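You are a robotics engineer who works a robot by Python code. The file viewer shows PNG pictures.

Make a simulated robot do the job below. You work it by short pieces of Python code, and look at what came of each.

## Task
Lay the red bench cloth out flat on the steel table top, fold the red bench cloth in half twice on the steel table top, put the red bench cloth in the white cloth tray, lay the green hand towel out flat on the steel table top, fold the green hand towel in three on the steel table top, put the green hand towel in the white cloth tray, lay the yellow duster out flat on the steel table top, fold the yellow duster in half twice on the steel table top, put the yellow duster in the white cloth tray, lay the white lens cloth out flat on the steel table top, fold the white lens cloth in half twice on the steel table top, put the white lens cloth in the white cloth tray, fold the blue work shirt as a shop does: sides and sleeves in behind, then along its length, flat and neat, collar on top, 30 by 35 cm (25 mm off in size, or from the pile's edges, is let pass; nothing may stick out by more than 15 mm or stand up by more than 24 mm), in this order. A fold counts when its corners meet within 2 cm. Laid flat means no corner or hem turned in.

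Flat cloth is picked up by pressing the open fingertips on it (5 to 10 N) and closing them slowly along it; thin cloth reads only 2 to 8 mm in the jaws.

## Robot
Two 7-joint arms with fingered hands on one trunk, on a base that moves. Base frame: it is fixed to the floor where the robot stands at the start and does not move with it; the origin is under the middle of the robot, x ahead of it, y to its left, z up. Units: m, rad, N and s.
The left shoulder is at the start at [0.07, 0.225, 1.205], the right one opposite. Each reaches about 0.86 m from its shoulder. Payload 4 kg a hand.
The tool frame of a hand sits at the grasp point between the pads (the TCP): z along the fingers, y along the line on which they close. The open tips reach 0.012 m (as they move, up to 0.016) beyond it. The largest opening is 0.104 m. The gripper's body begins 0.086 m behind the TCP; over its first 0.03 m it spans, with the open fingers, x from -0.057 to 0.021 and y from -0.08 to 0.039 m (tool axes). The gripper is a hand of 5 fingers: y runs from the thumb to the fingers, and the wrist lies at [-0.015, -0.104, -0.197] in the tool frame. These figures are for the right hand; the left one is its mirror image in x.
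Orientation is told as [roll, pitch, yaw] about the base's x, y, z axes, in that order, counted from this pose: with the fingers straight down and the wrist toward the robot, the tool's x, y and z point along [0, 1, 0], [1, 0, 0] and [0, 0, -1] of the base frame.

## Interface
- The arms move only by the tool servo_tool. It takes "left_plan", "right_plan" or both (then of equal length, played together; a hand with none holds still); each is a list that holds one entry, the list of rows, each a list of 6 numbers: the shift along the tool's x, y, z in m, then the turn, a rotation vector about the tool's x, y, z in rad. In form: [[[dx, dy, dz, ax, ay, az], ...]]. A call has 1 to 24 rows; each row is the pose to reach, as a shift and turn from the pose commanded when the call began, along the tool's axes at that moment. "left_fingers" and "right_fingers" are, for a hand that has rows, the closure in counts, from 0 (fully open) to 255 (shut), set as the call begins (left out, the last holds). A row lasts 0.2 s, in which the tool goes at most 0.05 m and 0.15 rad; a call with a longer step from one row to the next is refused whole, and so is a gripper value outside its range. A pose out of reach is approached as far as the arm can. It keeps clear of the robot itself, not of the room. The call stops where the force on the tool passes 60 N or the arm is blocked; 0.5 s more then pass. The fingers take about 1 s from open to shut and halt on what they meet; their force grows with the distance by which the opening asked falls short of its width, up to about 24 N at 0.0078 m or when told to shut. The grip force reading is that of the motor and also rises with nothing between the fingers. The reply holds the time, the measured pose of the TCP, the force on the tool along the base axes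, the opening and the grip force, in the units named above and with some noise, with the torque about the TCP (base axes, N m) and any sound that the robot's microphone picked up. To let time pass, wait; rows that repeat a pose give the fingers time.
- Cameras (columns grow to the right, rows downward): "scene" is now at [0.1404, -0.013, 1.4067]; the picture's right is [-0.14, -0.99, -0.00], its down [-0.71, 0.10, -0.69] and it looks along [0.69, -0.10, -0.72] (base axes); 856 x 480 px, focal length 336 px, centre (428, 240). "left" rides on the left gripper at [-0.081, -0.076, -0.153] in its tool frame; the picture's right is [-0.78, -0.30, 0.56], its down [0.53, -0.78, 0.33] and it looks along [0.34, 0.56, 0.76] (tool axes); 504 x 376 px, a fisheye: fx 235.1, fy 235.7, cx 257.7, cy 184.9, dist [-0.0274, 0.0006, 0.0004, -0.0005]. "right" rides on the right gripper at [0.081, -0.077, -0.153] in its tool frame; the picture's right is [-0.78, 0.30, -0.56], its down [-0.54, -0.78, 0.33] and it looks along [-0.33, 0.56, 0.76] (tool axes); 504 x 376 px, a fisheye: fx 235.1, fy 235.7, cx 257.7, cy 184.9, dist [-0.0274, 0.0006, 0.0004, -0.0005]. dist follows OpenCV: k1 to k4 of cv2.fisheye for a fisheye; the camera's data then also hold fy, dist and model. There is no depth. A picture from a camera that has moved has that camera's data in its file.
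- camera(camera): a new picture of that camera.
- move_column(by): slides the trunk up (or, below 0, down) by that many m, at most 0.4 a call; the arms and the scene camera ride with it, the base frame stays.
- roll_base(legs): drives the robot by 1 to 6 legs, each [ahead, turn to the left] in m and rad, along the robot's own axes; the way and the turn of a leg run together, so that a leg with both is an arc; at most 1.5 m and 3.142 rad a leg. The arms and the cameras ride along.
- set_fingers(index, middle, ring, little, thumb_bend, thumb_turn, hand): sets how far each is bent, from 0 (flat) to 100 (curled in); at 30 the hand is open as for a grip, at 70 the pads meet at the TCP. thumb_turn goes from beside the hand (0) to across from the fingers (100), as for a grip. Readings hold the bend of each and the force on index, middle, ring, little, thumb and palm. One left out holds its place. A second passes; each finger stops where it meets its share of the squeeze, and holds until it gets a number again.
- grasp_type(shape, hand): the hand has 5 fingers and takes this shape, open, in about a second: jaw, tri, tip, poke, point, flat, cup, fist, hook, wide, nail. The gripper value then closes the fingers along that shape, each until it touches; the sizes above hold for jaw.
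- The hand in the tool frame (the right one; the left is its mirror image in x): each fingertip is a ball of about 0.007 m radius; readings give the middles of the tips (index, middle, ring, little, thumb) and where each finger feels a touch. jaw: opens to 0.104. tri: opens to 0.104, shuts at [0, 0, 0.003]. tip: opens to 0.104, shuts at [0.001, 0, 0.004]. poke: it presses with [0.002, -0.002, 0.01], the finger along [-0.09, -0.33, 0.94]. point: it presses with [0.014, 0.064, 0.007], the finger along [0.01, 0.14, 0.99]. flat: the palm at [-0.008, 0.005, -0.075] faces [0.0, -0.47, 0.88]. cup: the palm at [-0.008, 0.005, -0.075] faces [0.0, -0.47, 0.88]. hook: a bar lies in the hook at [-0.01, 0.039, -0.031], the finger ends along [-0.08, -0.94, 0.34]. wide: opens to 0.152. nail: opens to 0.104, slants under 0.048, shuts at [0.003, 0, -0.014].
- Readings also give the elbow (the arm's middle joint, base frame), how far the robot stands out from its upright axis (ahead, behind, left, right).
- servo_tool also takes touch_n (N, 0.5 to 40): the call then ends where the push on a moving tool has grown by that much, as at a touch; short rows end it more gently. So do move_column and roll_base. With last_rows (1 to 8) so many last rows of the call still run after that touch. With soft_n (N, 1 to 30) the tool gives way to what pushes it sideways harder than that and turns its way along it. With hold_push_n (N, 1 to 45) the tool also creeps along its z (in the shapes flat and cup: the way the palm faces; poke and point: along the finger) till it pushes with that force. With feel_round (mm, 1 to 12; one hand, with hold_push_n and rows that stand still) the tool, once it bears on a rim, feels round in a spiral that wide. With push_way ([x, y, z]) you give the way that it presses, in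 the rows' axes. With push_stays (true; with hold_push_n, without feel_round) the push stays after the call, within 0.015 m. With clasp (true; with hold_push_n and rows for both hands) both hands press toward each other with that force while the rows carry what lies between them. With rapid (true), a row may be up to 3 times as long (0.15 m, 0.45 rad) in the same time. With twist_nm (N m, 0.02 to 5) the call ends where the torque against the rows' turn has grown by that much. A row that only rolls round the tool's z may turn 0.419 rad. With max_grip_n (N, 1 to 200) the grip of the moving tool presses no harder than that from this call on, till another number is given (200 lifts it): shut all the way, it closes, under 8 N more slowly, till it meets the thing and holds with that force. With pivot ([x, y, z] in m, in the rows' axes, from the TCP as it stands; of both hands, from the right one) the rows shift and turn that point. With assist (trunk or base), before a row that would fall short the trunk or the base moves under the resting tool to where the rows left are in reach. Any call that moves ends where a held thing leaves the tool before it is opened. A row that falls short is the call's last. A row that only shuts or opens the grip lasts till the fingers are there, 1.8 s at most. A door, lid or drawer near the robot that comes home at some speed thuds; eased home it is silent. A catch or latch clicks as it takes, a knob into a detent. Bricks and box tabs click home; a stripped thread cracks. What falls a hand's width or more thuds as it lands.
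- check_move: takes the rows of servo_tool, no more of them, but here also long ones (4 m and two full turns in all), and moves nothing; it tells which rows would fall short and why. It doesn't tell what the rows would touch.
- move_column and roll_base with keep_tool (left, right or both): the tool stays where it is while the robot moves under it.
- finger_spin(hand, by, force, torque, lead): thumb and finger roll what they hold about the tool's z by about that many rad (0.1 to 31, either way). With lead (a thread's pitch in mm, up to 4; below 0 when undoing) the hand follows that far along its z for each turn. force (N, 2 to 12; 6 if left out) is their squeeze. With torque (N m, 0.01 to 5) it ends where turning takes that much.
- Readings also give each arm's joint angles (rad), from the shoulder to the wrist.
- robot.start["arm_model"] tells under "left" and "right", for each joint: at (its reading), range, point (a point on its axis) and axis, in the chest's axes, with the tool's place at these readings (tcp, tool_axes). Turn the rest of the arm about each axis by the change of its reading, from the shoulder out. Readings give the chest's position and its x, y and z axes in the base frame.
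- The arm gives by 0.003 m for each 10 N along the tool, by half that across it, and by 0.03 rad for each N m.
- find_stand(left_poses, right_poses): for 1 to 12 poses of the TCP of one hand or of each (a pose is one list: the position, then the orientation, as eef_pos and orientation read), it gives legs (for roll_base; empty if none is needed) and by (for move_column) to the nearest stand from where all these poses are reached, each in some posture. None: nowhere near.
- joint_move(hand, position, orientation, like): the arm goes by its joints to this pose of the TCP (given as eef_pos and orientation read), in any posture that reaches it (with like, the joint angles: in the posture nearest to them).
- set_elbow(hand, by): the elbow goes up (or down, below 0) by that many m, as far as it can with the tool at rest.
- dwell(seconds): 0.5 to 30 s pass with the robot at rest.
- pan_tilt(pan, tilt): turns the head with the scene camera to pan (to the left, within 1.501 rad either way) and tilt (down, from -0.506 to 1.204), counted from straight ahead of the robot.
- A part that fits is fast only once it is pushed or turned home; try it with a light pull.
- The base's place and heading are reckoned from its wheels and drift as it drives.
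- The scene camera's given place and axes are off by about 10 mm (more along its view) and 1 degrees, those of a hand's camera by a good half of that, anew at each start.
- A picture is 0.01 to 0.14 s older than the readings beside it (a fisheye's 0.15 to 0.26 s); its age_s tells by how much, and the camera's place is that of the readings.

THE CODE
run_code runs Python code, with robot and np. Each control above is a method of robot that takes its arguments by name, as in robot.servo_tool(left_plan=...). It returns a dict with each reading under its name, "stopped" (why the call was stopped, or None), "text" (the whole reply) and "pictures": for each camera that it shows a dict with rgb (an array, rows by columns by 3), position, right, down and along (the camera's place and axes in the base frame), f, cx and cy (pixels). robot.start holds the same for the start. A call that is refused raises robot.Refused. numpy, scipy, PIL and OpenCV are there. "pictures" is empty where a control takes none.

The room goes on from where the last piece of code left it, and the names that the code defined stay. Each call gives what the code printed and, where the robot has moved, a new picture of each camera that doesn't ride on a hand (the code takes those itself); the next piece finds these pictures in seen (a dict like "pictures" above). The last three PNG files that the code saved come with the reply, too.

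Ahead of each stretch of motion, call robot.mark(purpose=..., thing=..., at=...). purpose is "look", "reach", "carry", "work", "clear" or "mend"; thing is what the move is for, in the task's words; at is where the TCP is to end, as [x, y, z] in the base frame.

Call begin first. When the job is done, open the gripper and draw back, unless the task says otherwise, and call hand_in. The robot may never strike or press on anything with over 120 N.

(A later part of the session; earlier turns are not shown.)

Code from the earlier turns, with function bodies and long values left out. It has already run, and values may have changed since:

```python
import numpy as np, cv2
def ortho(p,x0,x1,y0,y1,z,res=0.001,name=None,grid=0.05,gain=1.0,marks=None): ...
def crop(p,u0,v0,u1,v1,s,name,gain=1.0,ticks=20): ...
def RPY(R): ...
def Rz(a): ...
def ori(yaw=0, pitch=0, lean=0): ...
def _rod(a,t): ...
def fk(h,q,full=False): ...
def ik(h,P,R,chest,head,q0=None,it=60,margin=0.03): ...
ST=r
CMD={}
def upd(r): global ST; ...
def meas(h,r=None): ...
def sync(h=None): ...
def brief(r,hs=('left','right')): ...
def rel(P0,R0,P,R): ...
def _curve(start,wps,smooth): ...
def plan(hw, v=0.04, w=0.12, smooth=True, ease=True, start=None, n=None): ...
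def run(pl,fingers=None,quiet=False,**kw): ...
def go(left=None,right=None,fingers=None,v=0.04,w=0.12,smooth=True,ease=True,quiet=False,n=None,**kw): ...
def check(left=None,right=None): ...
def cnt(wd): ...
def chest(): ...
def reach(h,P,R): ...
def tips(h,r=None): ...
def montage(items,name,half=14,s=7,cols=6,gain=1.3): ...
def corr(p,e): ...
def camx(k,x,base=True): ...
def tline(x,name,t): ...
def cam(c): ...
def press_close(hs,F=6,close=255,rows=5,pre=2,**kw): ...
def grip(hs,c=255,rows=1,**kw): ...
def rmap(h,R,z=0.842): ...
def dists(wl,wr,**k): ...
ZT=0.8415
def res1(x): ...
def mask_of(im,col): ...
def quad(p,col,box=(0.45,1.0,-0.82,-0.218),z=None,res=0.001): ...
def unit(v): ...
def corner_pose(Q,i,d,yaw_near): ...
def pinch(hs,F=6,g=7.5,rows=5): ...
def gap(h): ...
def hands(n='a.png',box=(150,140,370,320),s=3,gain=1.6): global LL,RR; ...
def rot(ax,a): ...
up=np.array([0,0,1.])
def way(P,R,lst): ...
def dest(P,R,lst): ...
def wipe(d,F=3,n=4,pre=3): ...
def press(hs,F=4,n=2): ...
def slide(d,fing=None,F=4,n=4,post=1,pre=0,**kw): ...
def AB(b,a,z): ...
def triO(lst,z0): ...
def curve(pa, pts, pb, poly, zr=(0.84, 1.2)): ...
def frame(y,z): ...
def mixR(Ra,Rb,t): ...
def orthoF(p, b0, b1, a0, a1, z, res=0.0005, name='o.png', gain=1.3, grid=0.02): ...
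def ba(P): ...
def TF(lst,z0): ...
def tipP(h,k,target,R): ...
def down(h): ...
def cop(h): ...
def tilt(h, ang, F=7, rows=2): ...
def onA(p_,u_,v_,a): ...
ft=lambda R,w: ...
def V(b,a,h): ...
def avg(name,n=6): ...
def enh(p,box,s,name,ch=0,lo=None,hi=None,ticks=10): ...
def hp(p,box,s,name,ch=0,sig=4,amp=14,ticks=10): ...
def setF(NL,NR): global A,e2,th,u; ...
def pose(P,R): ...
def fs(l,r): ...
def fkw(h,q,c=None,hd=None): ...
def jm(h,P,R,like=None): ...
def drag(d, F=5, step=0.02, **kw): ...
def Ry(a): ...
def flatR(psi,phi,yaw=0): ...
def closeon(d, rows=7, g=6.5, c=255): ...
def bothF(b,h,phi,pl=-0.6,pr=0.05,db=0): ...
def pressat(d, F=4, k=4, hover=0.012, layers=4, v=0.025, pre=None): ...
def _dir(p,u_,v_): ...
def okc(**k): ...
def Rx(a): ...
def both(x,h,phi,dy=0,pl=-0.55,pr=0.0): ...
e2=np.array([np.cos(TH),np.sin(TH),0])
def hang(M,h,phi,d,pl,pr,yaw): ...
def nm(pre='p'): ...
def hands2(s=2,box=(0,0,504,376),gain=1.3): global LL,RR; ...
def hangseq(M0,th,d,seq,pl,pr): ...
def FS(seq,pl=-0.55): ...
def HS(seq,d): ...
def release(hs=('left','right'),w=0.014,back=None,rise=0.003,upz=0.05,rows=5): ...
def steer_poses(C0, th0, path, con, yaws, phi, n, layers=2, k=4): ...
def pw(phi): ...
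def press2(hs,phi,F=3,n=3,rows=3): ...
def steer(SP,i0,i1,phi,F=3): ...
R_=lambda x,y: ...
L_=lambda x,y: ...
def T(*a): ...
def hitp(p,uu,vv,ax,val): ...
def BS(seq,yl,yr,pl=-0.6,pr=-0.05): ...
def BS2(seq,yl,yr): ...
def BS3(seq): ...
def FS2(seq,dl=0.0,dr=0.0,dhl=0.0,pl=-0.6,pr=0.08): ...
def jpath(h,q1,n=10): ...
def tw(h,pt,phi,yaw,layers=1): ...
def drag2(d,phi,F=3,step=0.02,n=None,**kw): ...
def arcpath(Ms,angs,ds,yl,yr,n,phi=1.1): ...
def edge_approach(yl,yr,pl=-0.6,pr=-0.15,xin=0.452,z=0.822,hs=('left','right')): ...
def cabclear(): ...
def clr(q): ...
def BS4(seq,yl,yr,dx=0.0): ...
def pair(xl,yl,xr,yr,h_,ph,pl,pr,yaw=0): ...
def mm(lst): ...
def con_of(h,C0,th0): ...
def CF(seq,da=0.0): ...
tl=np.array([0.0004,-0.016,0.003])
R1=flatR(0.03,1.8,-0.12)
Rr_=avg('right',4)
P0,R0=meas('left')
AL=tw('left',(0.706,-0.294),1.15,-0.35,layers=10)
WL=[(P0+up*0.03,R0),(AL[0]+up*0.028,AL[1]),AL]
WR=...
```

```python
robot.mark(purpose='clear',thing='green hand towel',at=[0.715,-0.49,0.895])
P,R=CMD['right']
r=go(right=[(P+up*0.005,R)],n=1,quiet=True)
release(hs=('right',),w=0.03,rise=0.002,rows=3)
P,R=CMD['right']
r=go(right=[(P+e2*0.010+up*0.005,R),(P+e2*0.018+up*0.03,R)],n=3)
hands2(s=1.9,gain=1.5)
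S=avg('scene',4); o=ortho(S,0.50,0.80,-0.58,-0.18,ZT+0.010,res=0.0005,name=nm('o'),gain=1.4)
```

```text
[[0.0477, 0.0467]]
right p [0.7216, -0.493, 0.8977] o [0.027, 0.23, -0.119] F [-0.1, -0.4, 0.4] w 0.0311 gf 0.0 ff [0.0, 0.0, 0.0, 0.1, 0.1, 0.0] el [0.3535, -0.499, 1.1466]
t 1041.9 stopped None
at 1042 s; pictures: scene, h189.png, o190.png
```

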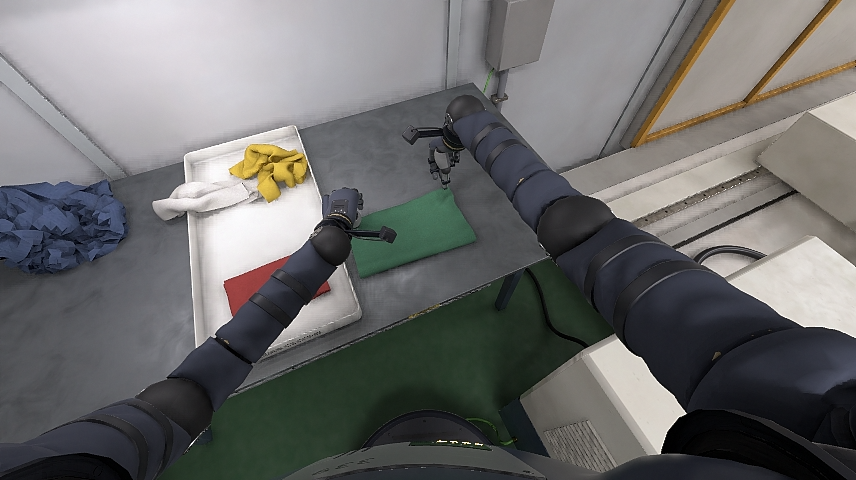

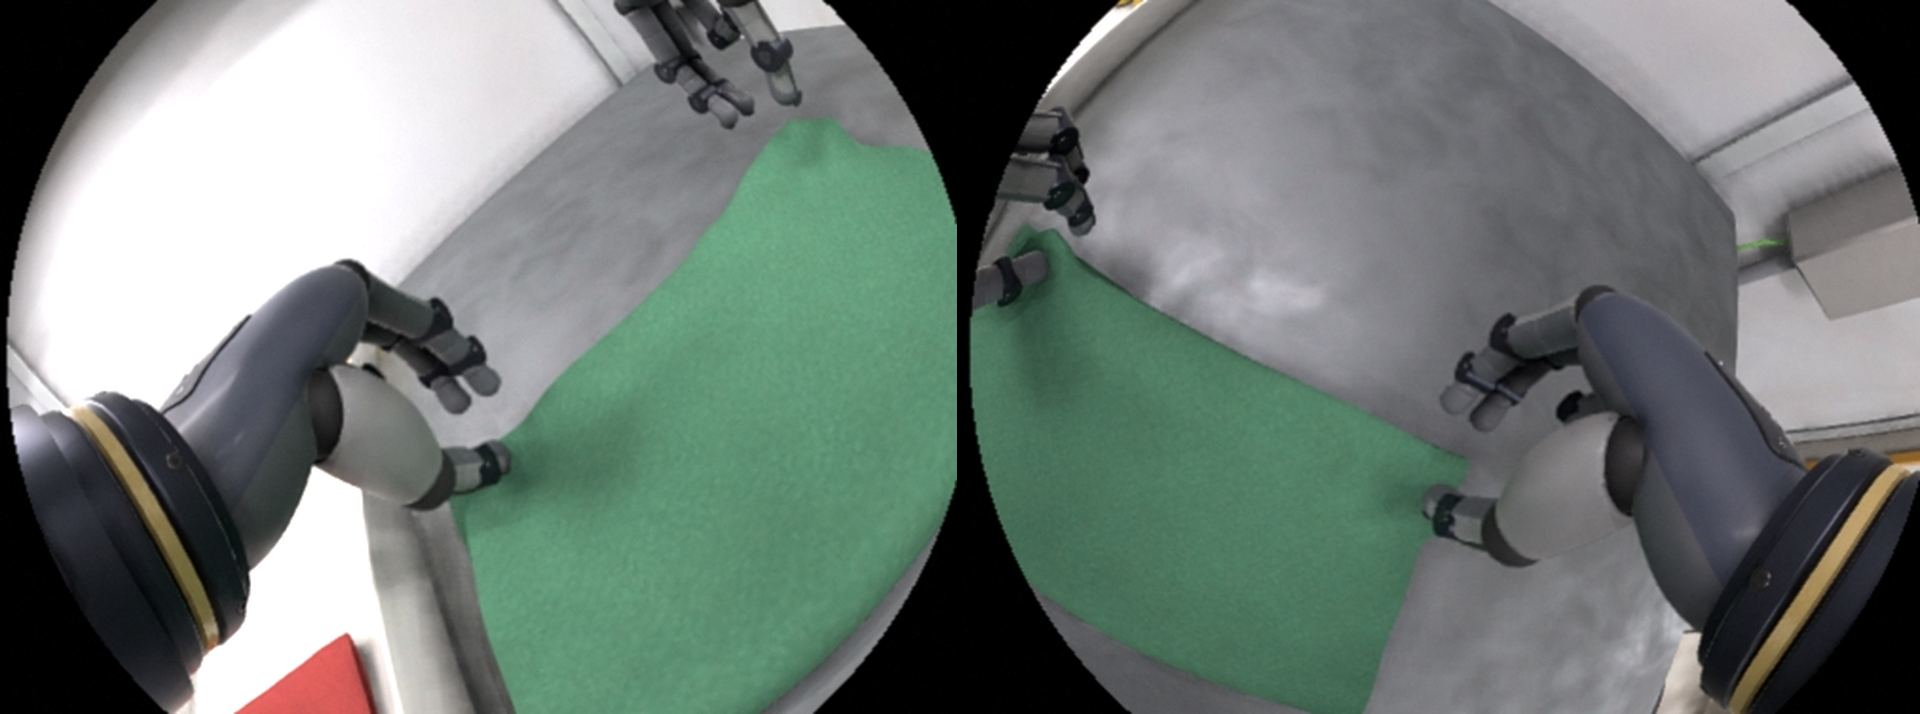

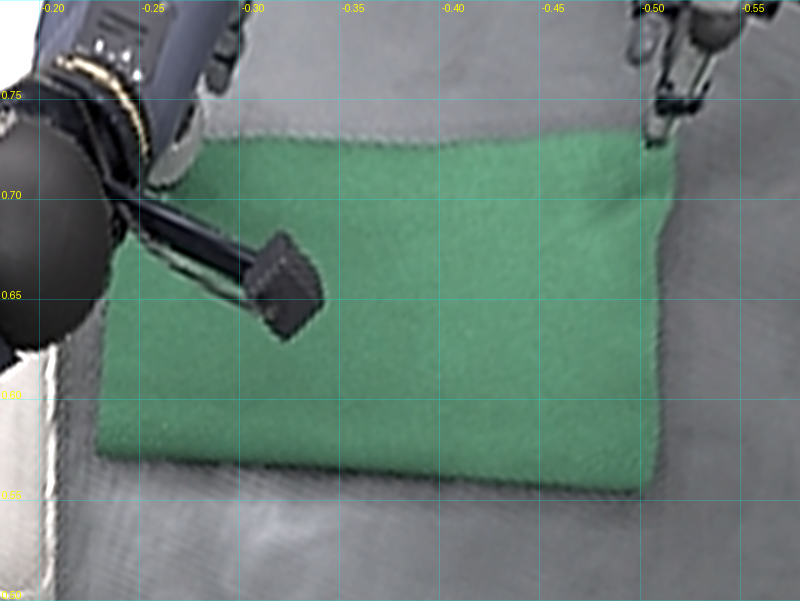

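```python
T(L_(790,122),R_(1468,458)); T(L_(832,119),R_(1445,497))
cl=np.array([0.645,-0.278]); cr=np.array([0.630,-0.465])
Rl=flatR(0,1.15,-0.35); Rr=flatR(0,1.15,0.3)
PL=np.r_[cl,ZT+0.05]-Rl@tl; PR=np.r_[cr,ZT+0.05]-Rr@tl
P0,R0=meas('left'); P1,R1=meas('right')
WL=[(P0+up*0.03,R0),(PL,Rl)]
WR=[(P1+up*0.015-e2*0.025,flatR(0.02,1.55,0.0)),(PR,Rr)]
robot.mark(purpose='reach',thing='green hand towel',at=PL.tolist())
r=go(left=WL,right=WR,fingers={'left':cnt(0.02),'right':cnt(0.02)})
hands2(s=1.9,gain=1.5)
S=avg('scene',4); o=ortho(S,0.50,0.80,-0.58,-0.18,ZT+0.010,res=0.0005,name=nm('o'),gain=1.4)
```

```text
[ 0.724  -0.5161  0.8592] [0.0003, 0.0003]
[ 0.6966 -0.514   0.8602] [0.0058, 0.0058]
left p [0.6566, -0.2828, 0.9016] o [-0.001, -0.426, -0.351] F [0.2, 0.8, 0.4] w 0.0188 gf 0.1 ff [0.0, 0.0, 0.0, 0.1, 0.0, 0.0] el [0.3539, 0.0663, 1.0129]
right p [0.6428, -0.4635, 0.8983] o [-0.001, -0.42, 0.301] F [-0.4, 0.1, 0.3] w 0.02 gf 0.0 ff [0.1, 0.0, 0.0, 0.0, 0.1, 0.1] el [0.1744, -0.5836, 1.0536]
t 1044.3 stopped None
at 1044 s; pictures: scene, h191.png, o192.png
```

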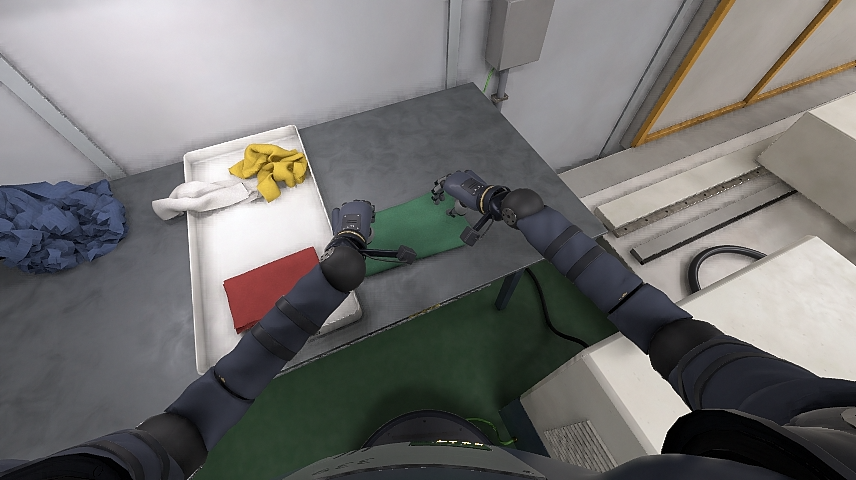

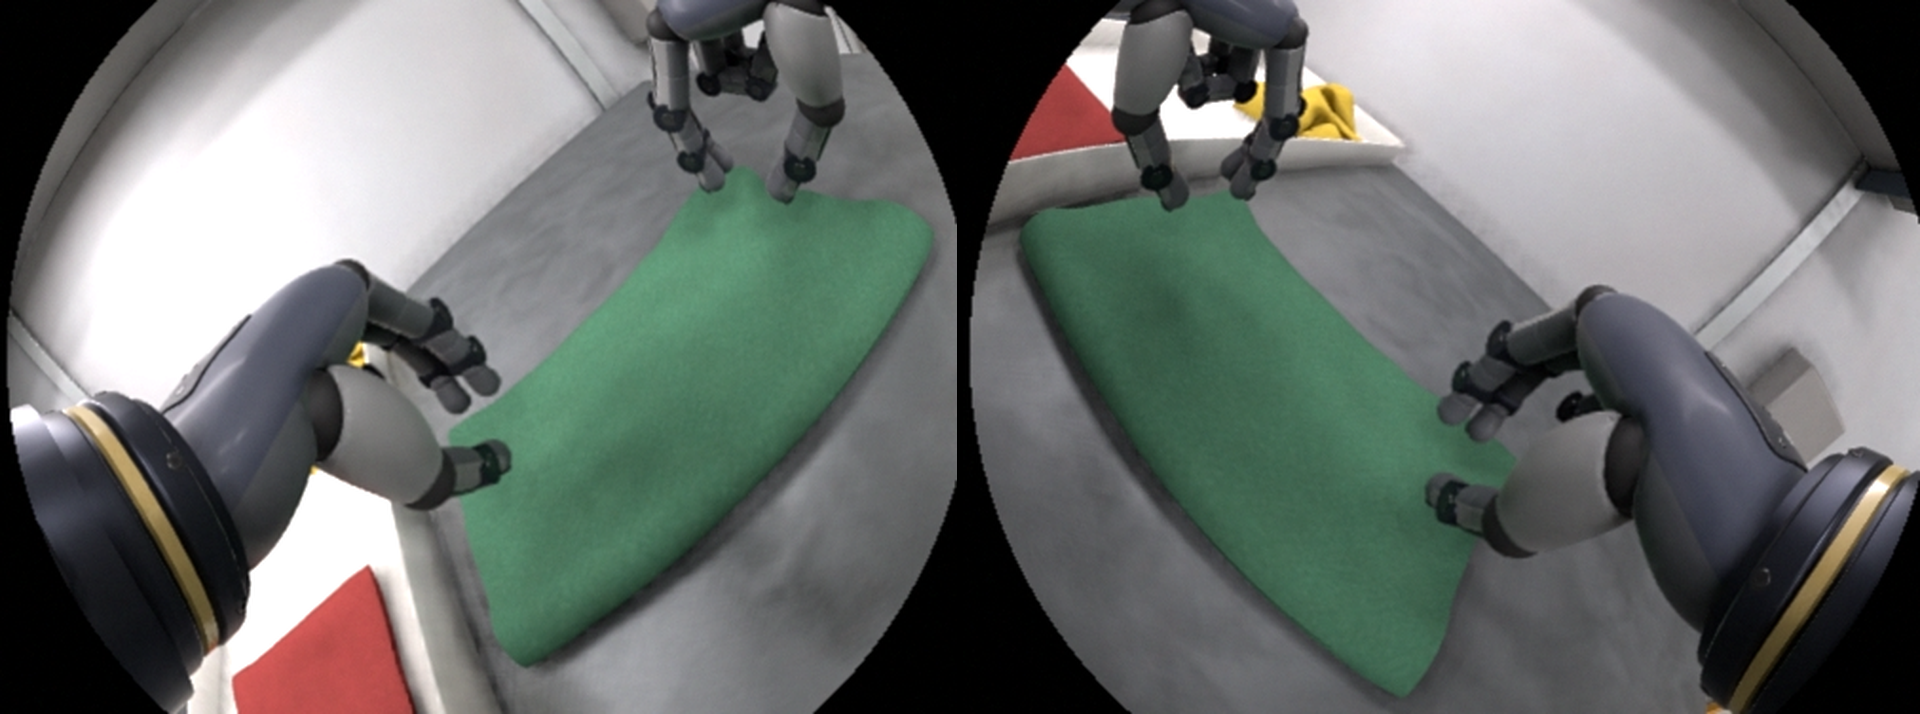

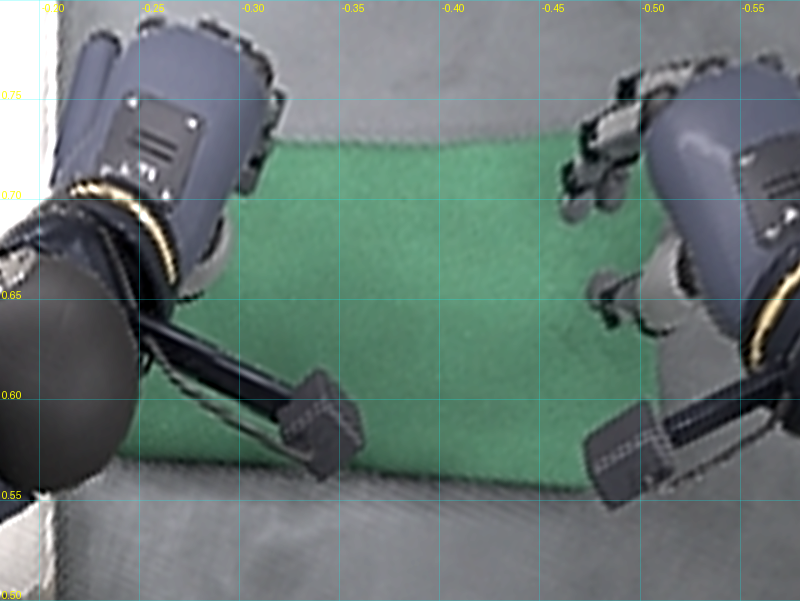

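```python
T(L_(449,432),R_(1243,197))
r=upd(robot.dwell(seconds=1.0))
robot.mark(purpose='carry',thing='green hand towel',at=[0.51,-0.27,0.868])
r=go(left=[tw('left',cl,1.15,-0.35,layers=9)],right=[tw('right',cr,1.15,0.3,layers=9)],n=2,quiet=True)
press2(['left','right'],1.15,F=3,n=2,rows=2)
C0=np.array([0.646,-0.373]); th0=-0.061
con={h:con_of(h,C0,th0) for h in ('left','right')}; print(con)
SP=steer_poses(C0,th0,[(0.502,-0.365,0.0)],con,{'left':(-0.35,-0.35),'right':(0.3,0.2)},1.15,9,layers=8)
r=steer(SP,0,9,1.15)
print(ST['right_joint angles'],cabclear())
hands2(s=1.9,gain=1.5)
S=avg('scene',4); o=ortho(S,0.38,1.15,-0.55,0.20,ZT+0.008,res=0.0007,name=nm('o'),gain=1.1)
```

```text
[ 0.7566 -0.2435  0.8456] [0.0022, 0.0022]
press [([0.6585, -0.2817, 0.8686], [0.5, 0.8, 2.4], [0.0, 0.0, 0.0, 0.1, 0.0, 0.1]), ([0.6446, -0.4606, 0.867], [-0.8, 0.4, 3.9], [0.1, 0.0, 0.0, 0.0, 0.0, 0.0])]
{'left': (np.float64(-0.006377735401237115), np.float64(0.09554172164537326)), 'right': (np.float64(-0.010212063013012381), np.float64(-0.09192345848692873))}
left p [0.5089, -0.2758, 0.8676] o [-0.003, -0.427, -0.35] F [-0.1, -0.2, 2.2] w 0.0206 gf 0.1 ff [0.0, 0.1, 0.0, 0.0, 0.0, 0.0] el [0.2322, 0.0921, 1.0019]
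right p [0.5071, -0.4537, 0.8666] o [-0.001, -0.425, 0.204] F [-0.2, 0.4, 3.5] w 0.0221 gf 0.1 ff [0.0, 0.0, 0.0, 0.0, 0.0, 0.1] el [0.0322, -0.5545, 1.0335]
t 1049.4 stopped None 
[-0.063, 0.525, -0.48, 1.855, 0.457, -0.468, -0.033] 0.127
at 1049 s; pictures: scene, h193.png, o194.png
```

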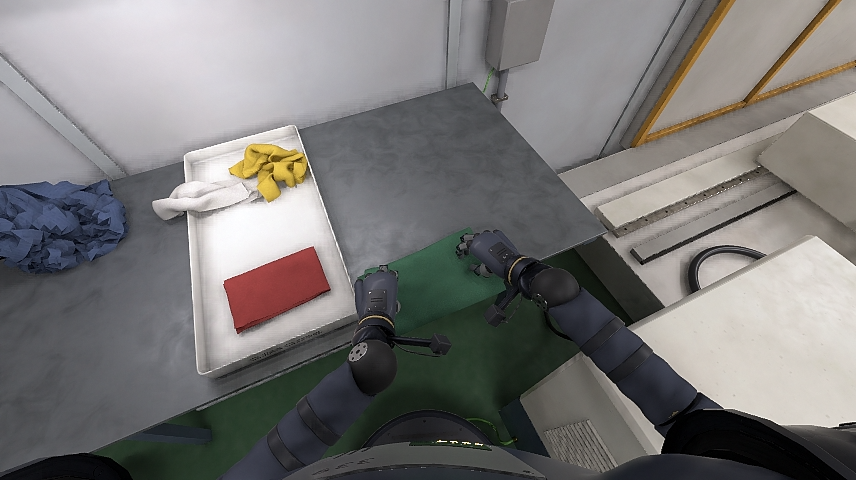

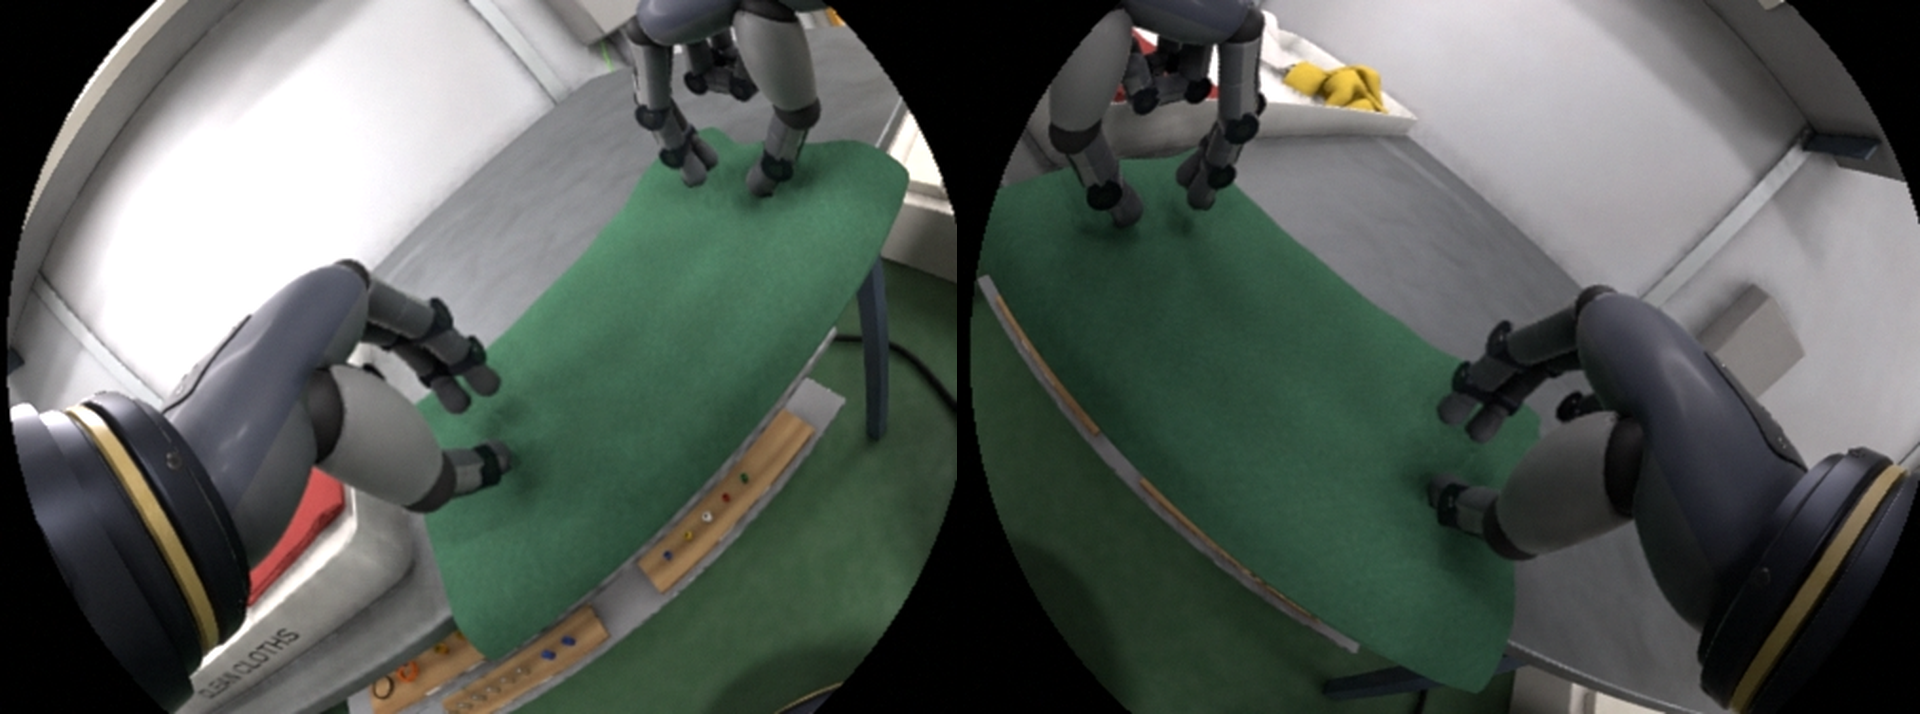

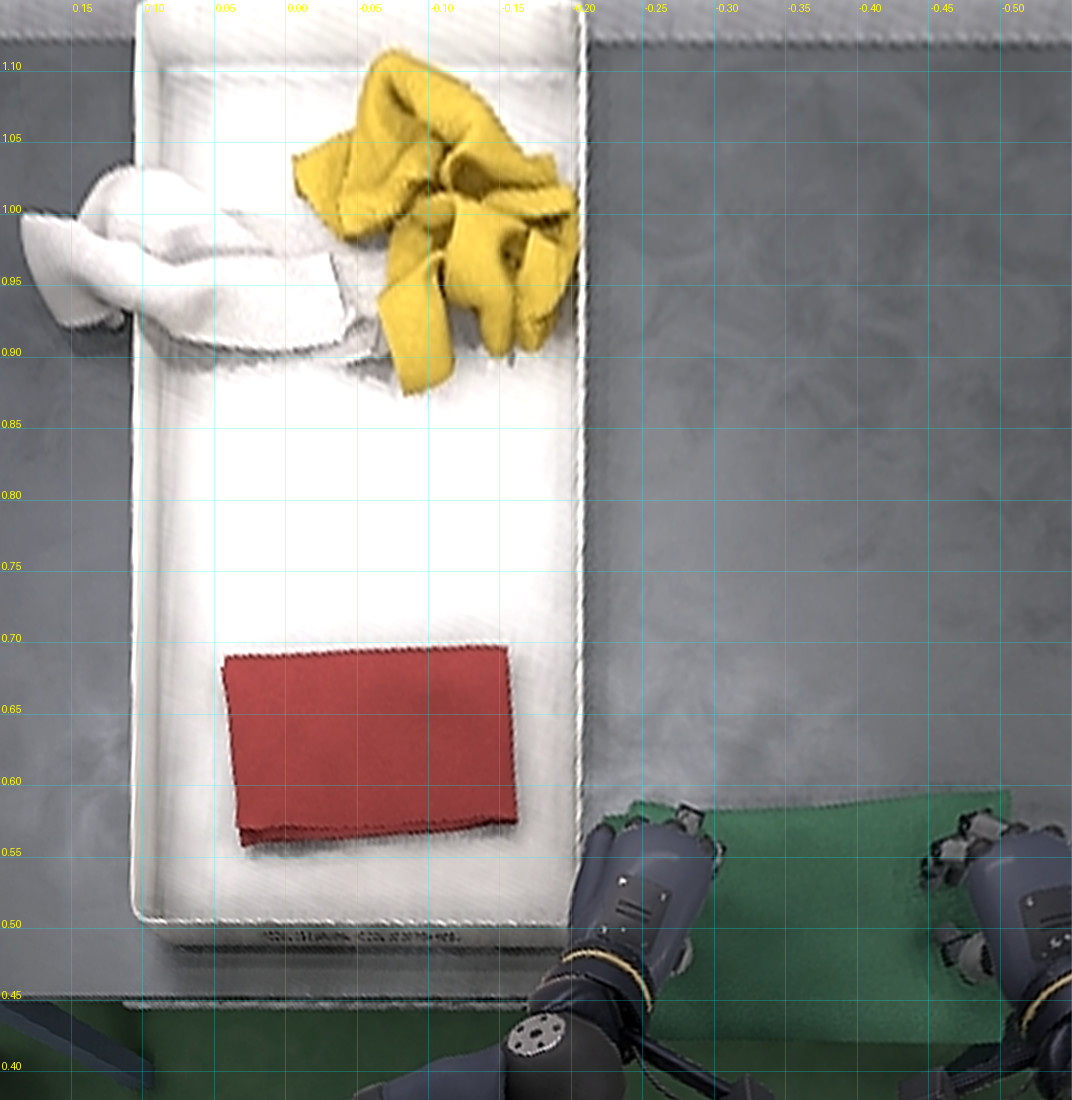

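```python
r=drag2({'left':(np.array([-0.006,0]),0),'right':(np.array([-0.005,0]),0)},1.15,F=3,n=1)
yl,yr=-0.272,-0.456
robot.mark(purpose='reach',thing='green hand towel',at=[0.44,yl,0.848])
W=edge_approach(yl,yr,pl=-0.6,pr=-0.28,xin=0.441,z=0.845)
r=go(left=W['left'][:1],right=W['right'][:1],n=2,quiet=True)
r=go(left=W['left'][1:2],right=W['right'][1:2],fingers={'left':cnt(0.056),'right':cnt(0.056)})
print(ST['right_joint angles'],cabclear(),ST['left_joint angles'])
hands2(s=1.9,gain=1.5)
```

```text
left p [0.5023, -0.2752, 0.8688] o [-0.003, -0.427, -0.352] F [1.1, -0.3, 3.1] w 0.019 gf 0.1 ff [0.0, 0.1, 0.1, 0.0, 0.0, 0.0] el [0.2293, 0.0887, 1.0016]
right p [0.5021, -0.4533, 0.8681] o [-0.003, -0.428, 0.204] F [1.1, 0.6, 4.7] w 0.0175 gf 0.1 ff [0.0, 0.0, 0.1, 0.0, 0.0, 0.1] el [0.0273, -0.5541, 1.0328]
t 1050.1 stopped None 
left p [0.4307, -0.2773, 0.9123] o [-0.329, -0.814, -0.253] F [0.2, -0.4, -0.2] w 0.0568 gf 0.0 ff [0.0, 0.0, 0.0, 0.0, 0.1, 0.0] el [0.192, 0.1457, 1.0257]
right p [0.4339, -0.4378, 0.913] o [-0.221, -0.764, -0.002] F [0.5, -0.6, -0.3] w 0.0543 gf 0.1 ff [0.1, 0.0, 0.1, 0.0, 0.0, 0.0] el [-0.0741, -0.3547, 1.0427]
t 1052.8 stopped None 
[-0.609, 0.042, -0.188, 2.047, -0.152, -0.019, -0.082] 0.153 [-0.367, 0.372, -0.941, 1.937, -1.677, -0.848, 1.911]
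at 1053 s; pictures: scene, h195.png
```

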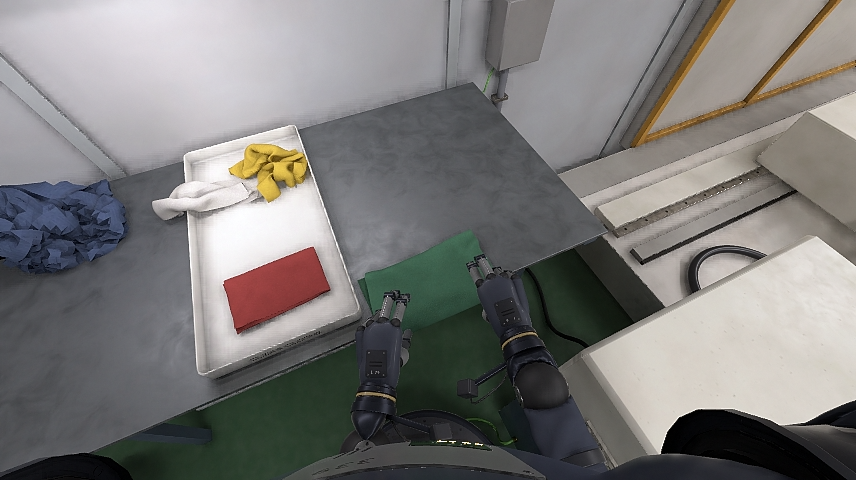

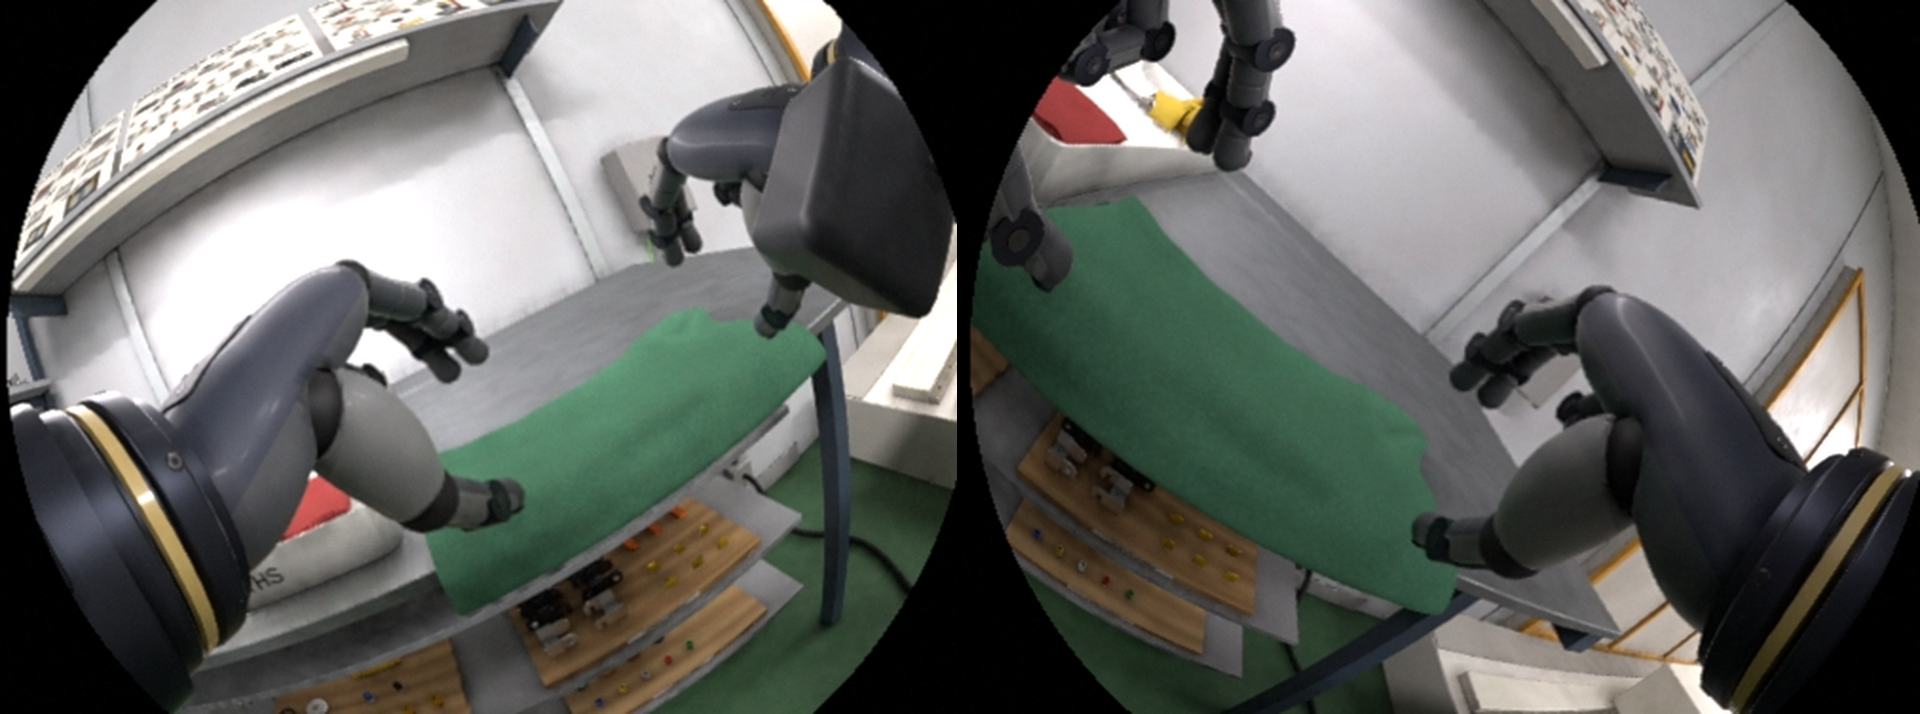

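```python
S=avg('scene',8); crop(S,340,250,400,320,12,nm('c'),gain=1.6)
o=ortho(S,0.40,0.65,-0.55,-0.18,ZT+0.004,res=0.0004,name=nm('o'),gain=1.5)
Rr_=avg('right',6); crop(Rr_,30,85,130,150,12,nm('c'),gain=2.2)
```

```text
at 1053 s; pictures: c196.png, o197.png, c198.png
```

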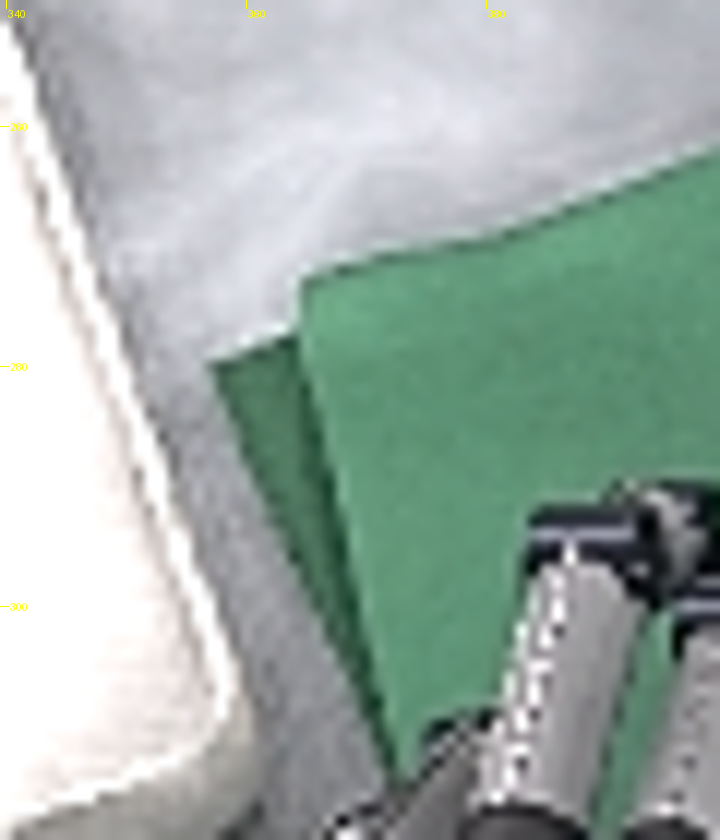

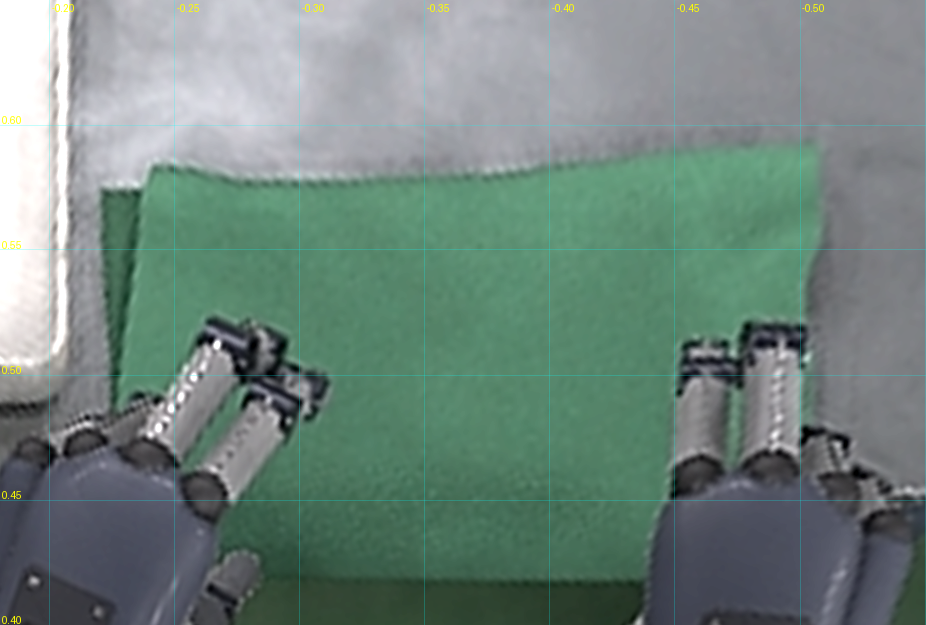

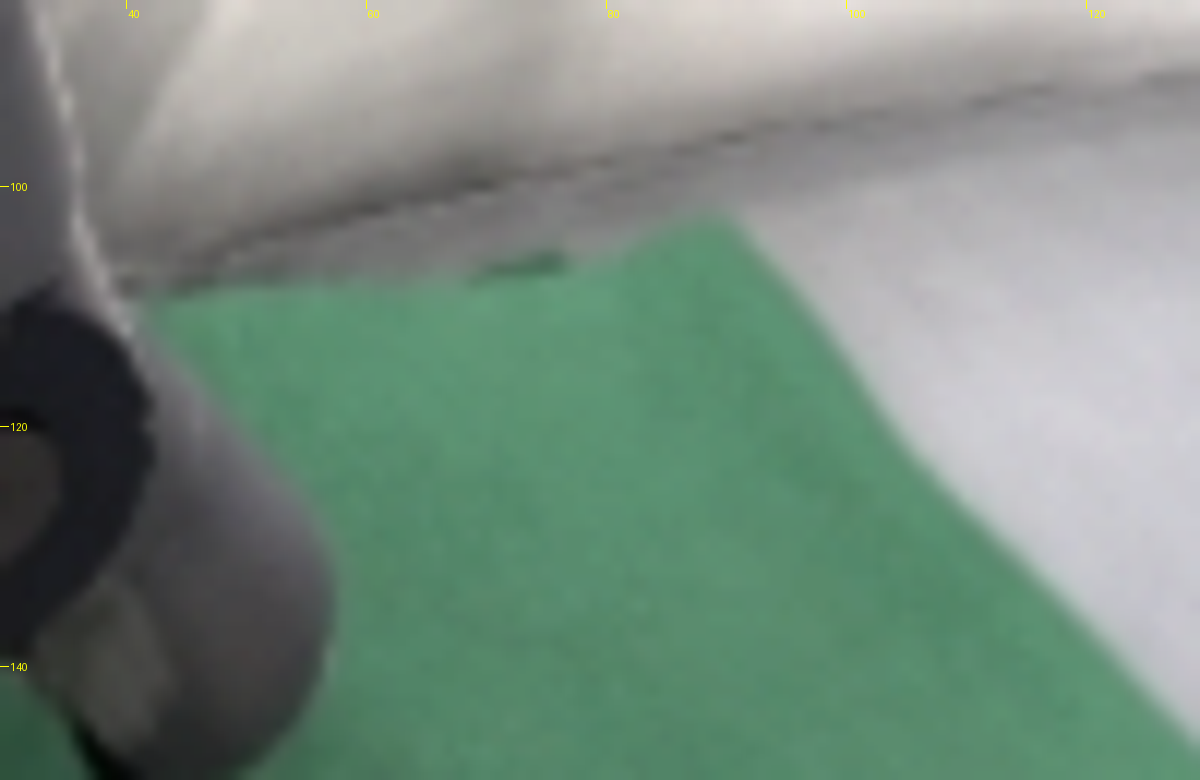

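```python
r=go(left=W['left'][2:4],right=W['right'][2:4],quiet=True)
print(ST['right_joint angles'],ST['right_elbow'],cabclear(),r['stopped'])
if cabclear()>0.075 and not r['stopped']:
    r=go(left=W['left'][4:],right=W['right'][4:],v=0.025)
    print(cabclear())
hands2(s=1.9,gain=1.6)
```

```text
[-0.449, 0.089, -0.232, 1.26, 0.119, 1.216, -0.178] [-0.036, -0.3893, 1.0168] 0.116 None
left p [0.4423, -0.2718, 0.8405] o [-0.577, -1.363, -0.022] F [1.1, 0.7, 0.1] w 0.0568 gf 0.1 ff [0.1, 0.0, 0.1, 0.0, 0.1, 0.1] el [0.2498, 0.0634, 0.9948]
right p [0.4423, -0.4573, 0.8432] o [-0.264, -1.364, -0.018] F [0.1, 0.4, 0.2] w 0.0543 gf 0.1 ff [0.0, 0.1, 0.1, 0.1, 0.0, 0.0] el [0.0121, -0.3937, 1.0015]
t 1056.4 stopped None 
0.11
at 1056 s; pictures: scene, h199.png
```

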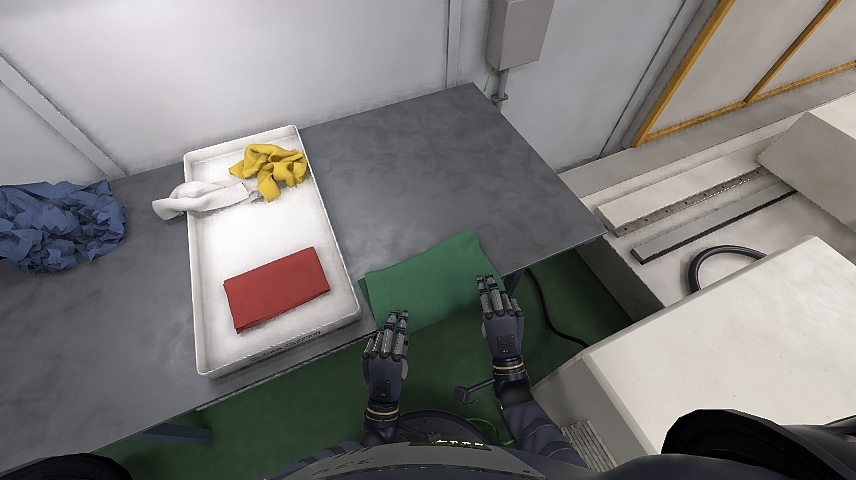

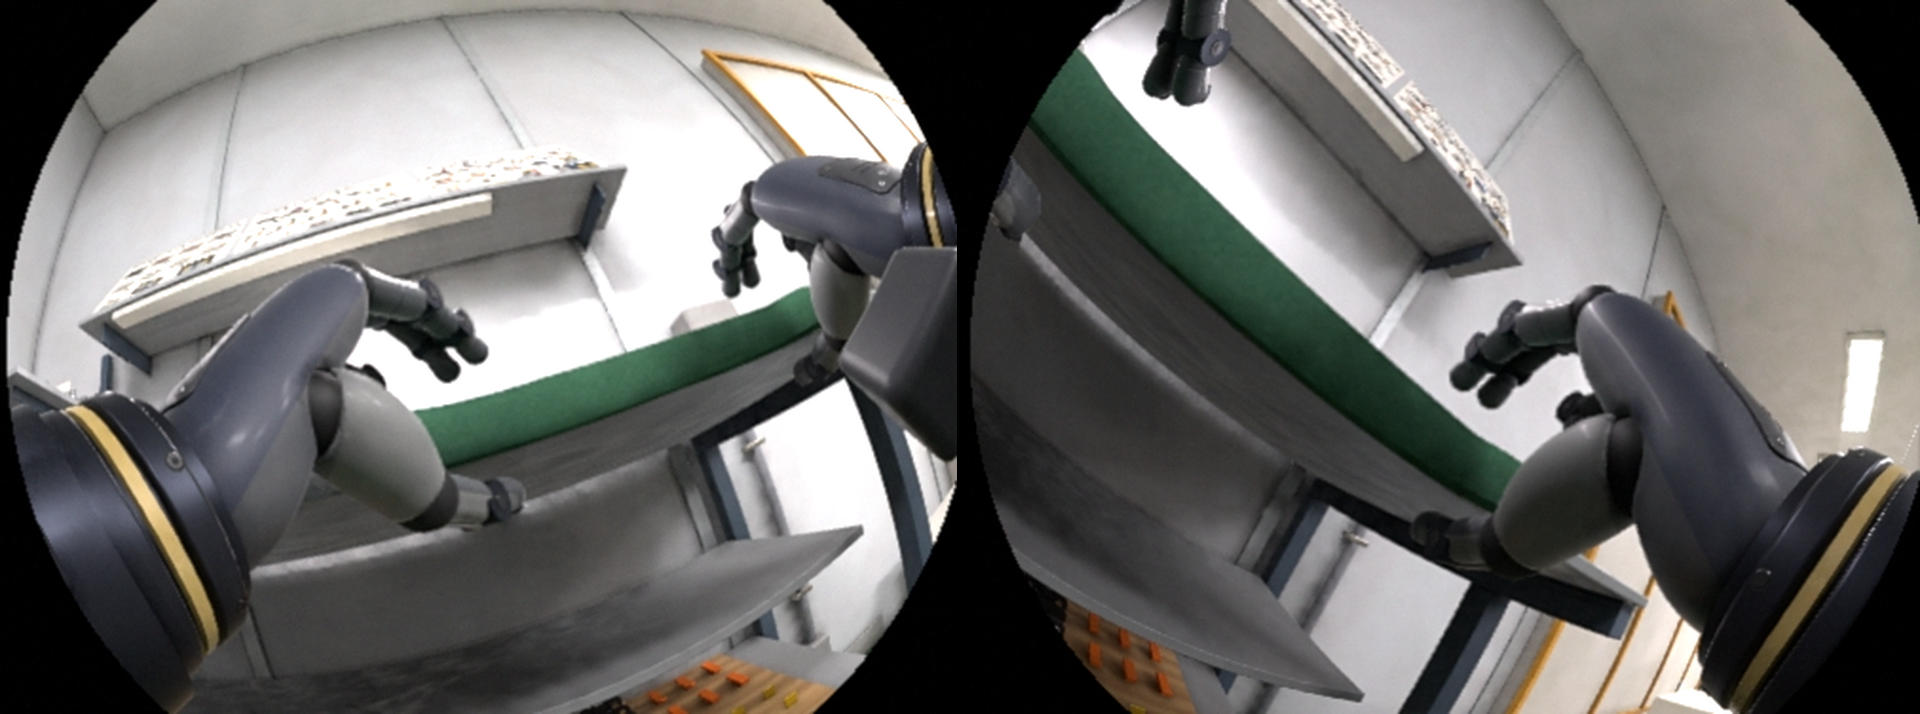

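```python
r=closeon({'left':[[0.439,yl,0.849],[0.440,yl,0.853]],'right':[[0.439,yr,0.849],[0.440,yr,0.853]]},rows=7,g=7.5)
hands2(s=1.9,gain=1.6)
S=avg('scene',4); o=ortho(S,0.38,0.65,-0.55,-0.18,ZT+0.004,res=0.0004,name=nm('o'),gain=1.5)
```

```text
left p [0.4408, -0.2711, 0.8502] o [-0.577, -1.363, -0.022] F [0.3, 0.4, 0.6] w 0.003 gf 0.1 ff [0.0, 0.0, 0.1, 0.1, 0.0, 0.0] el [0.2504, 0.0761, 0.9972]
right p [0.4391, -0.4581, 0.8502] o [-0.266, -1.364, -0.017] F [-1.1, 1.2, 0.3] w 0.0081 gf 0.0 ff [0.1, 0.0, 0.1, 0.0, 0.0, 0.1] el [0.0046, -0.3923, 1.0028]
t 1058.2 stopped None 
left gap [0.0244, 0.0291]
right gap [0.0282, 0.0255]
at 1058 s; pictures: scene, h200.png, o201.png
```

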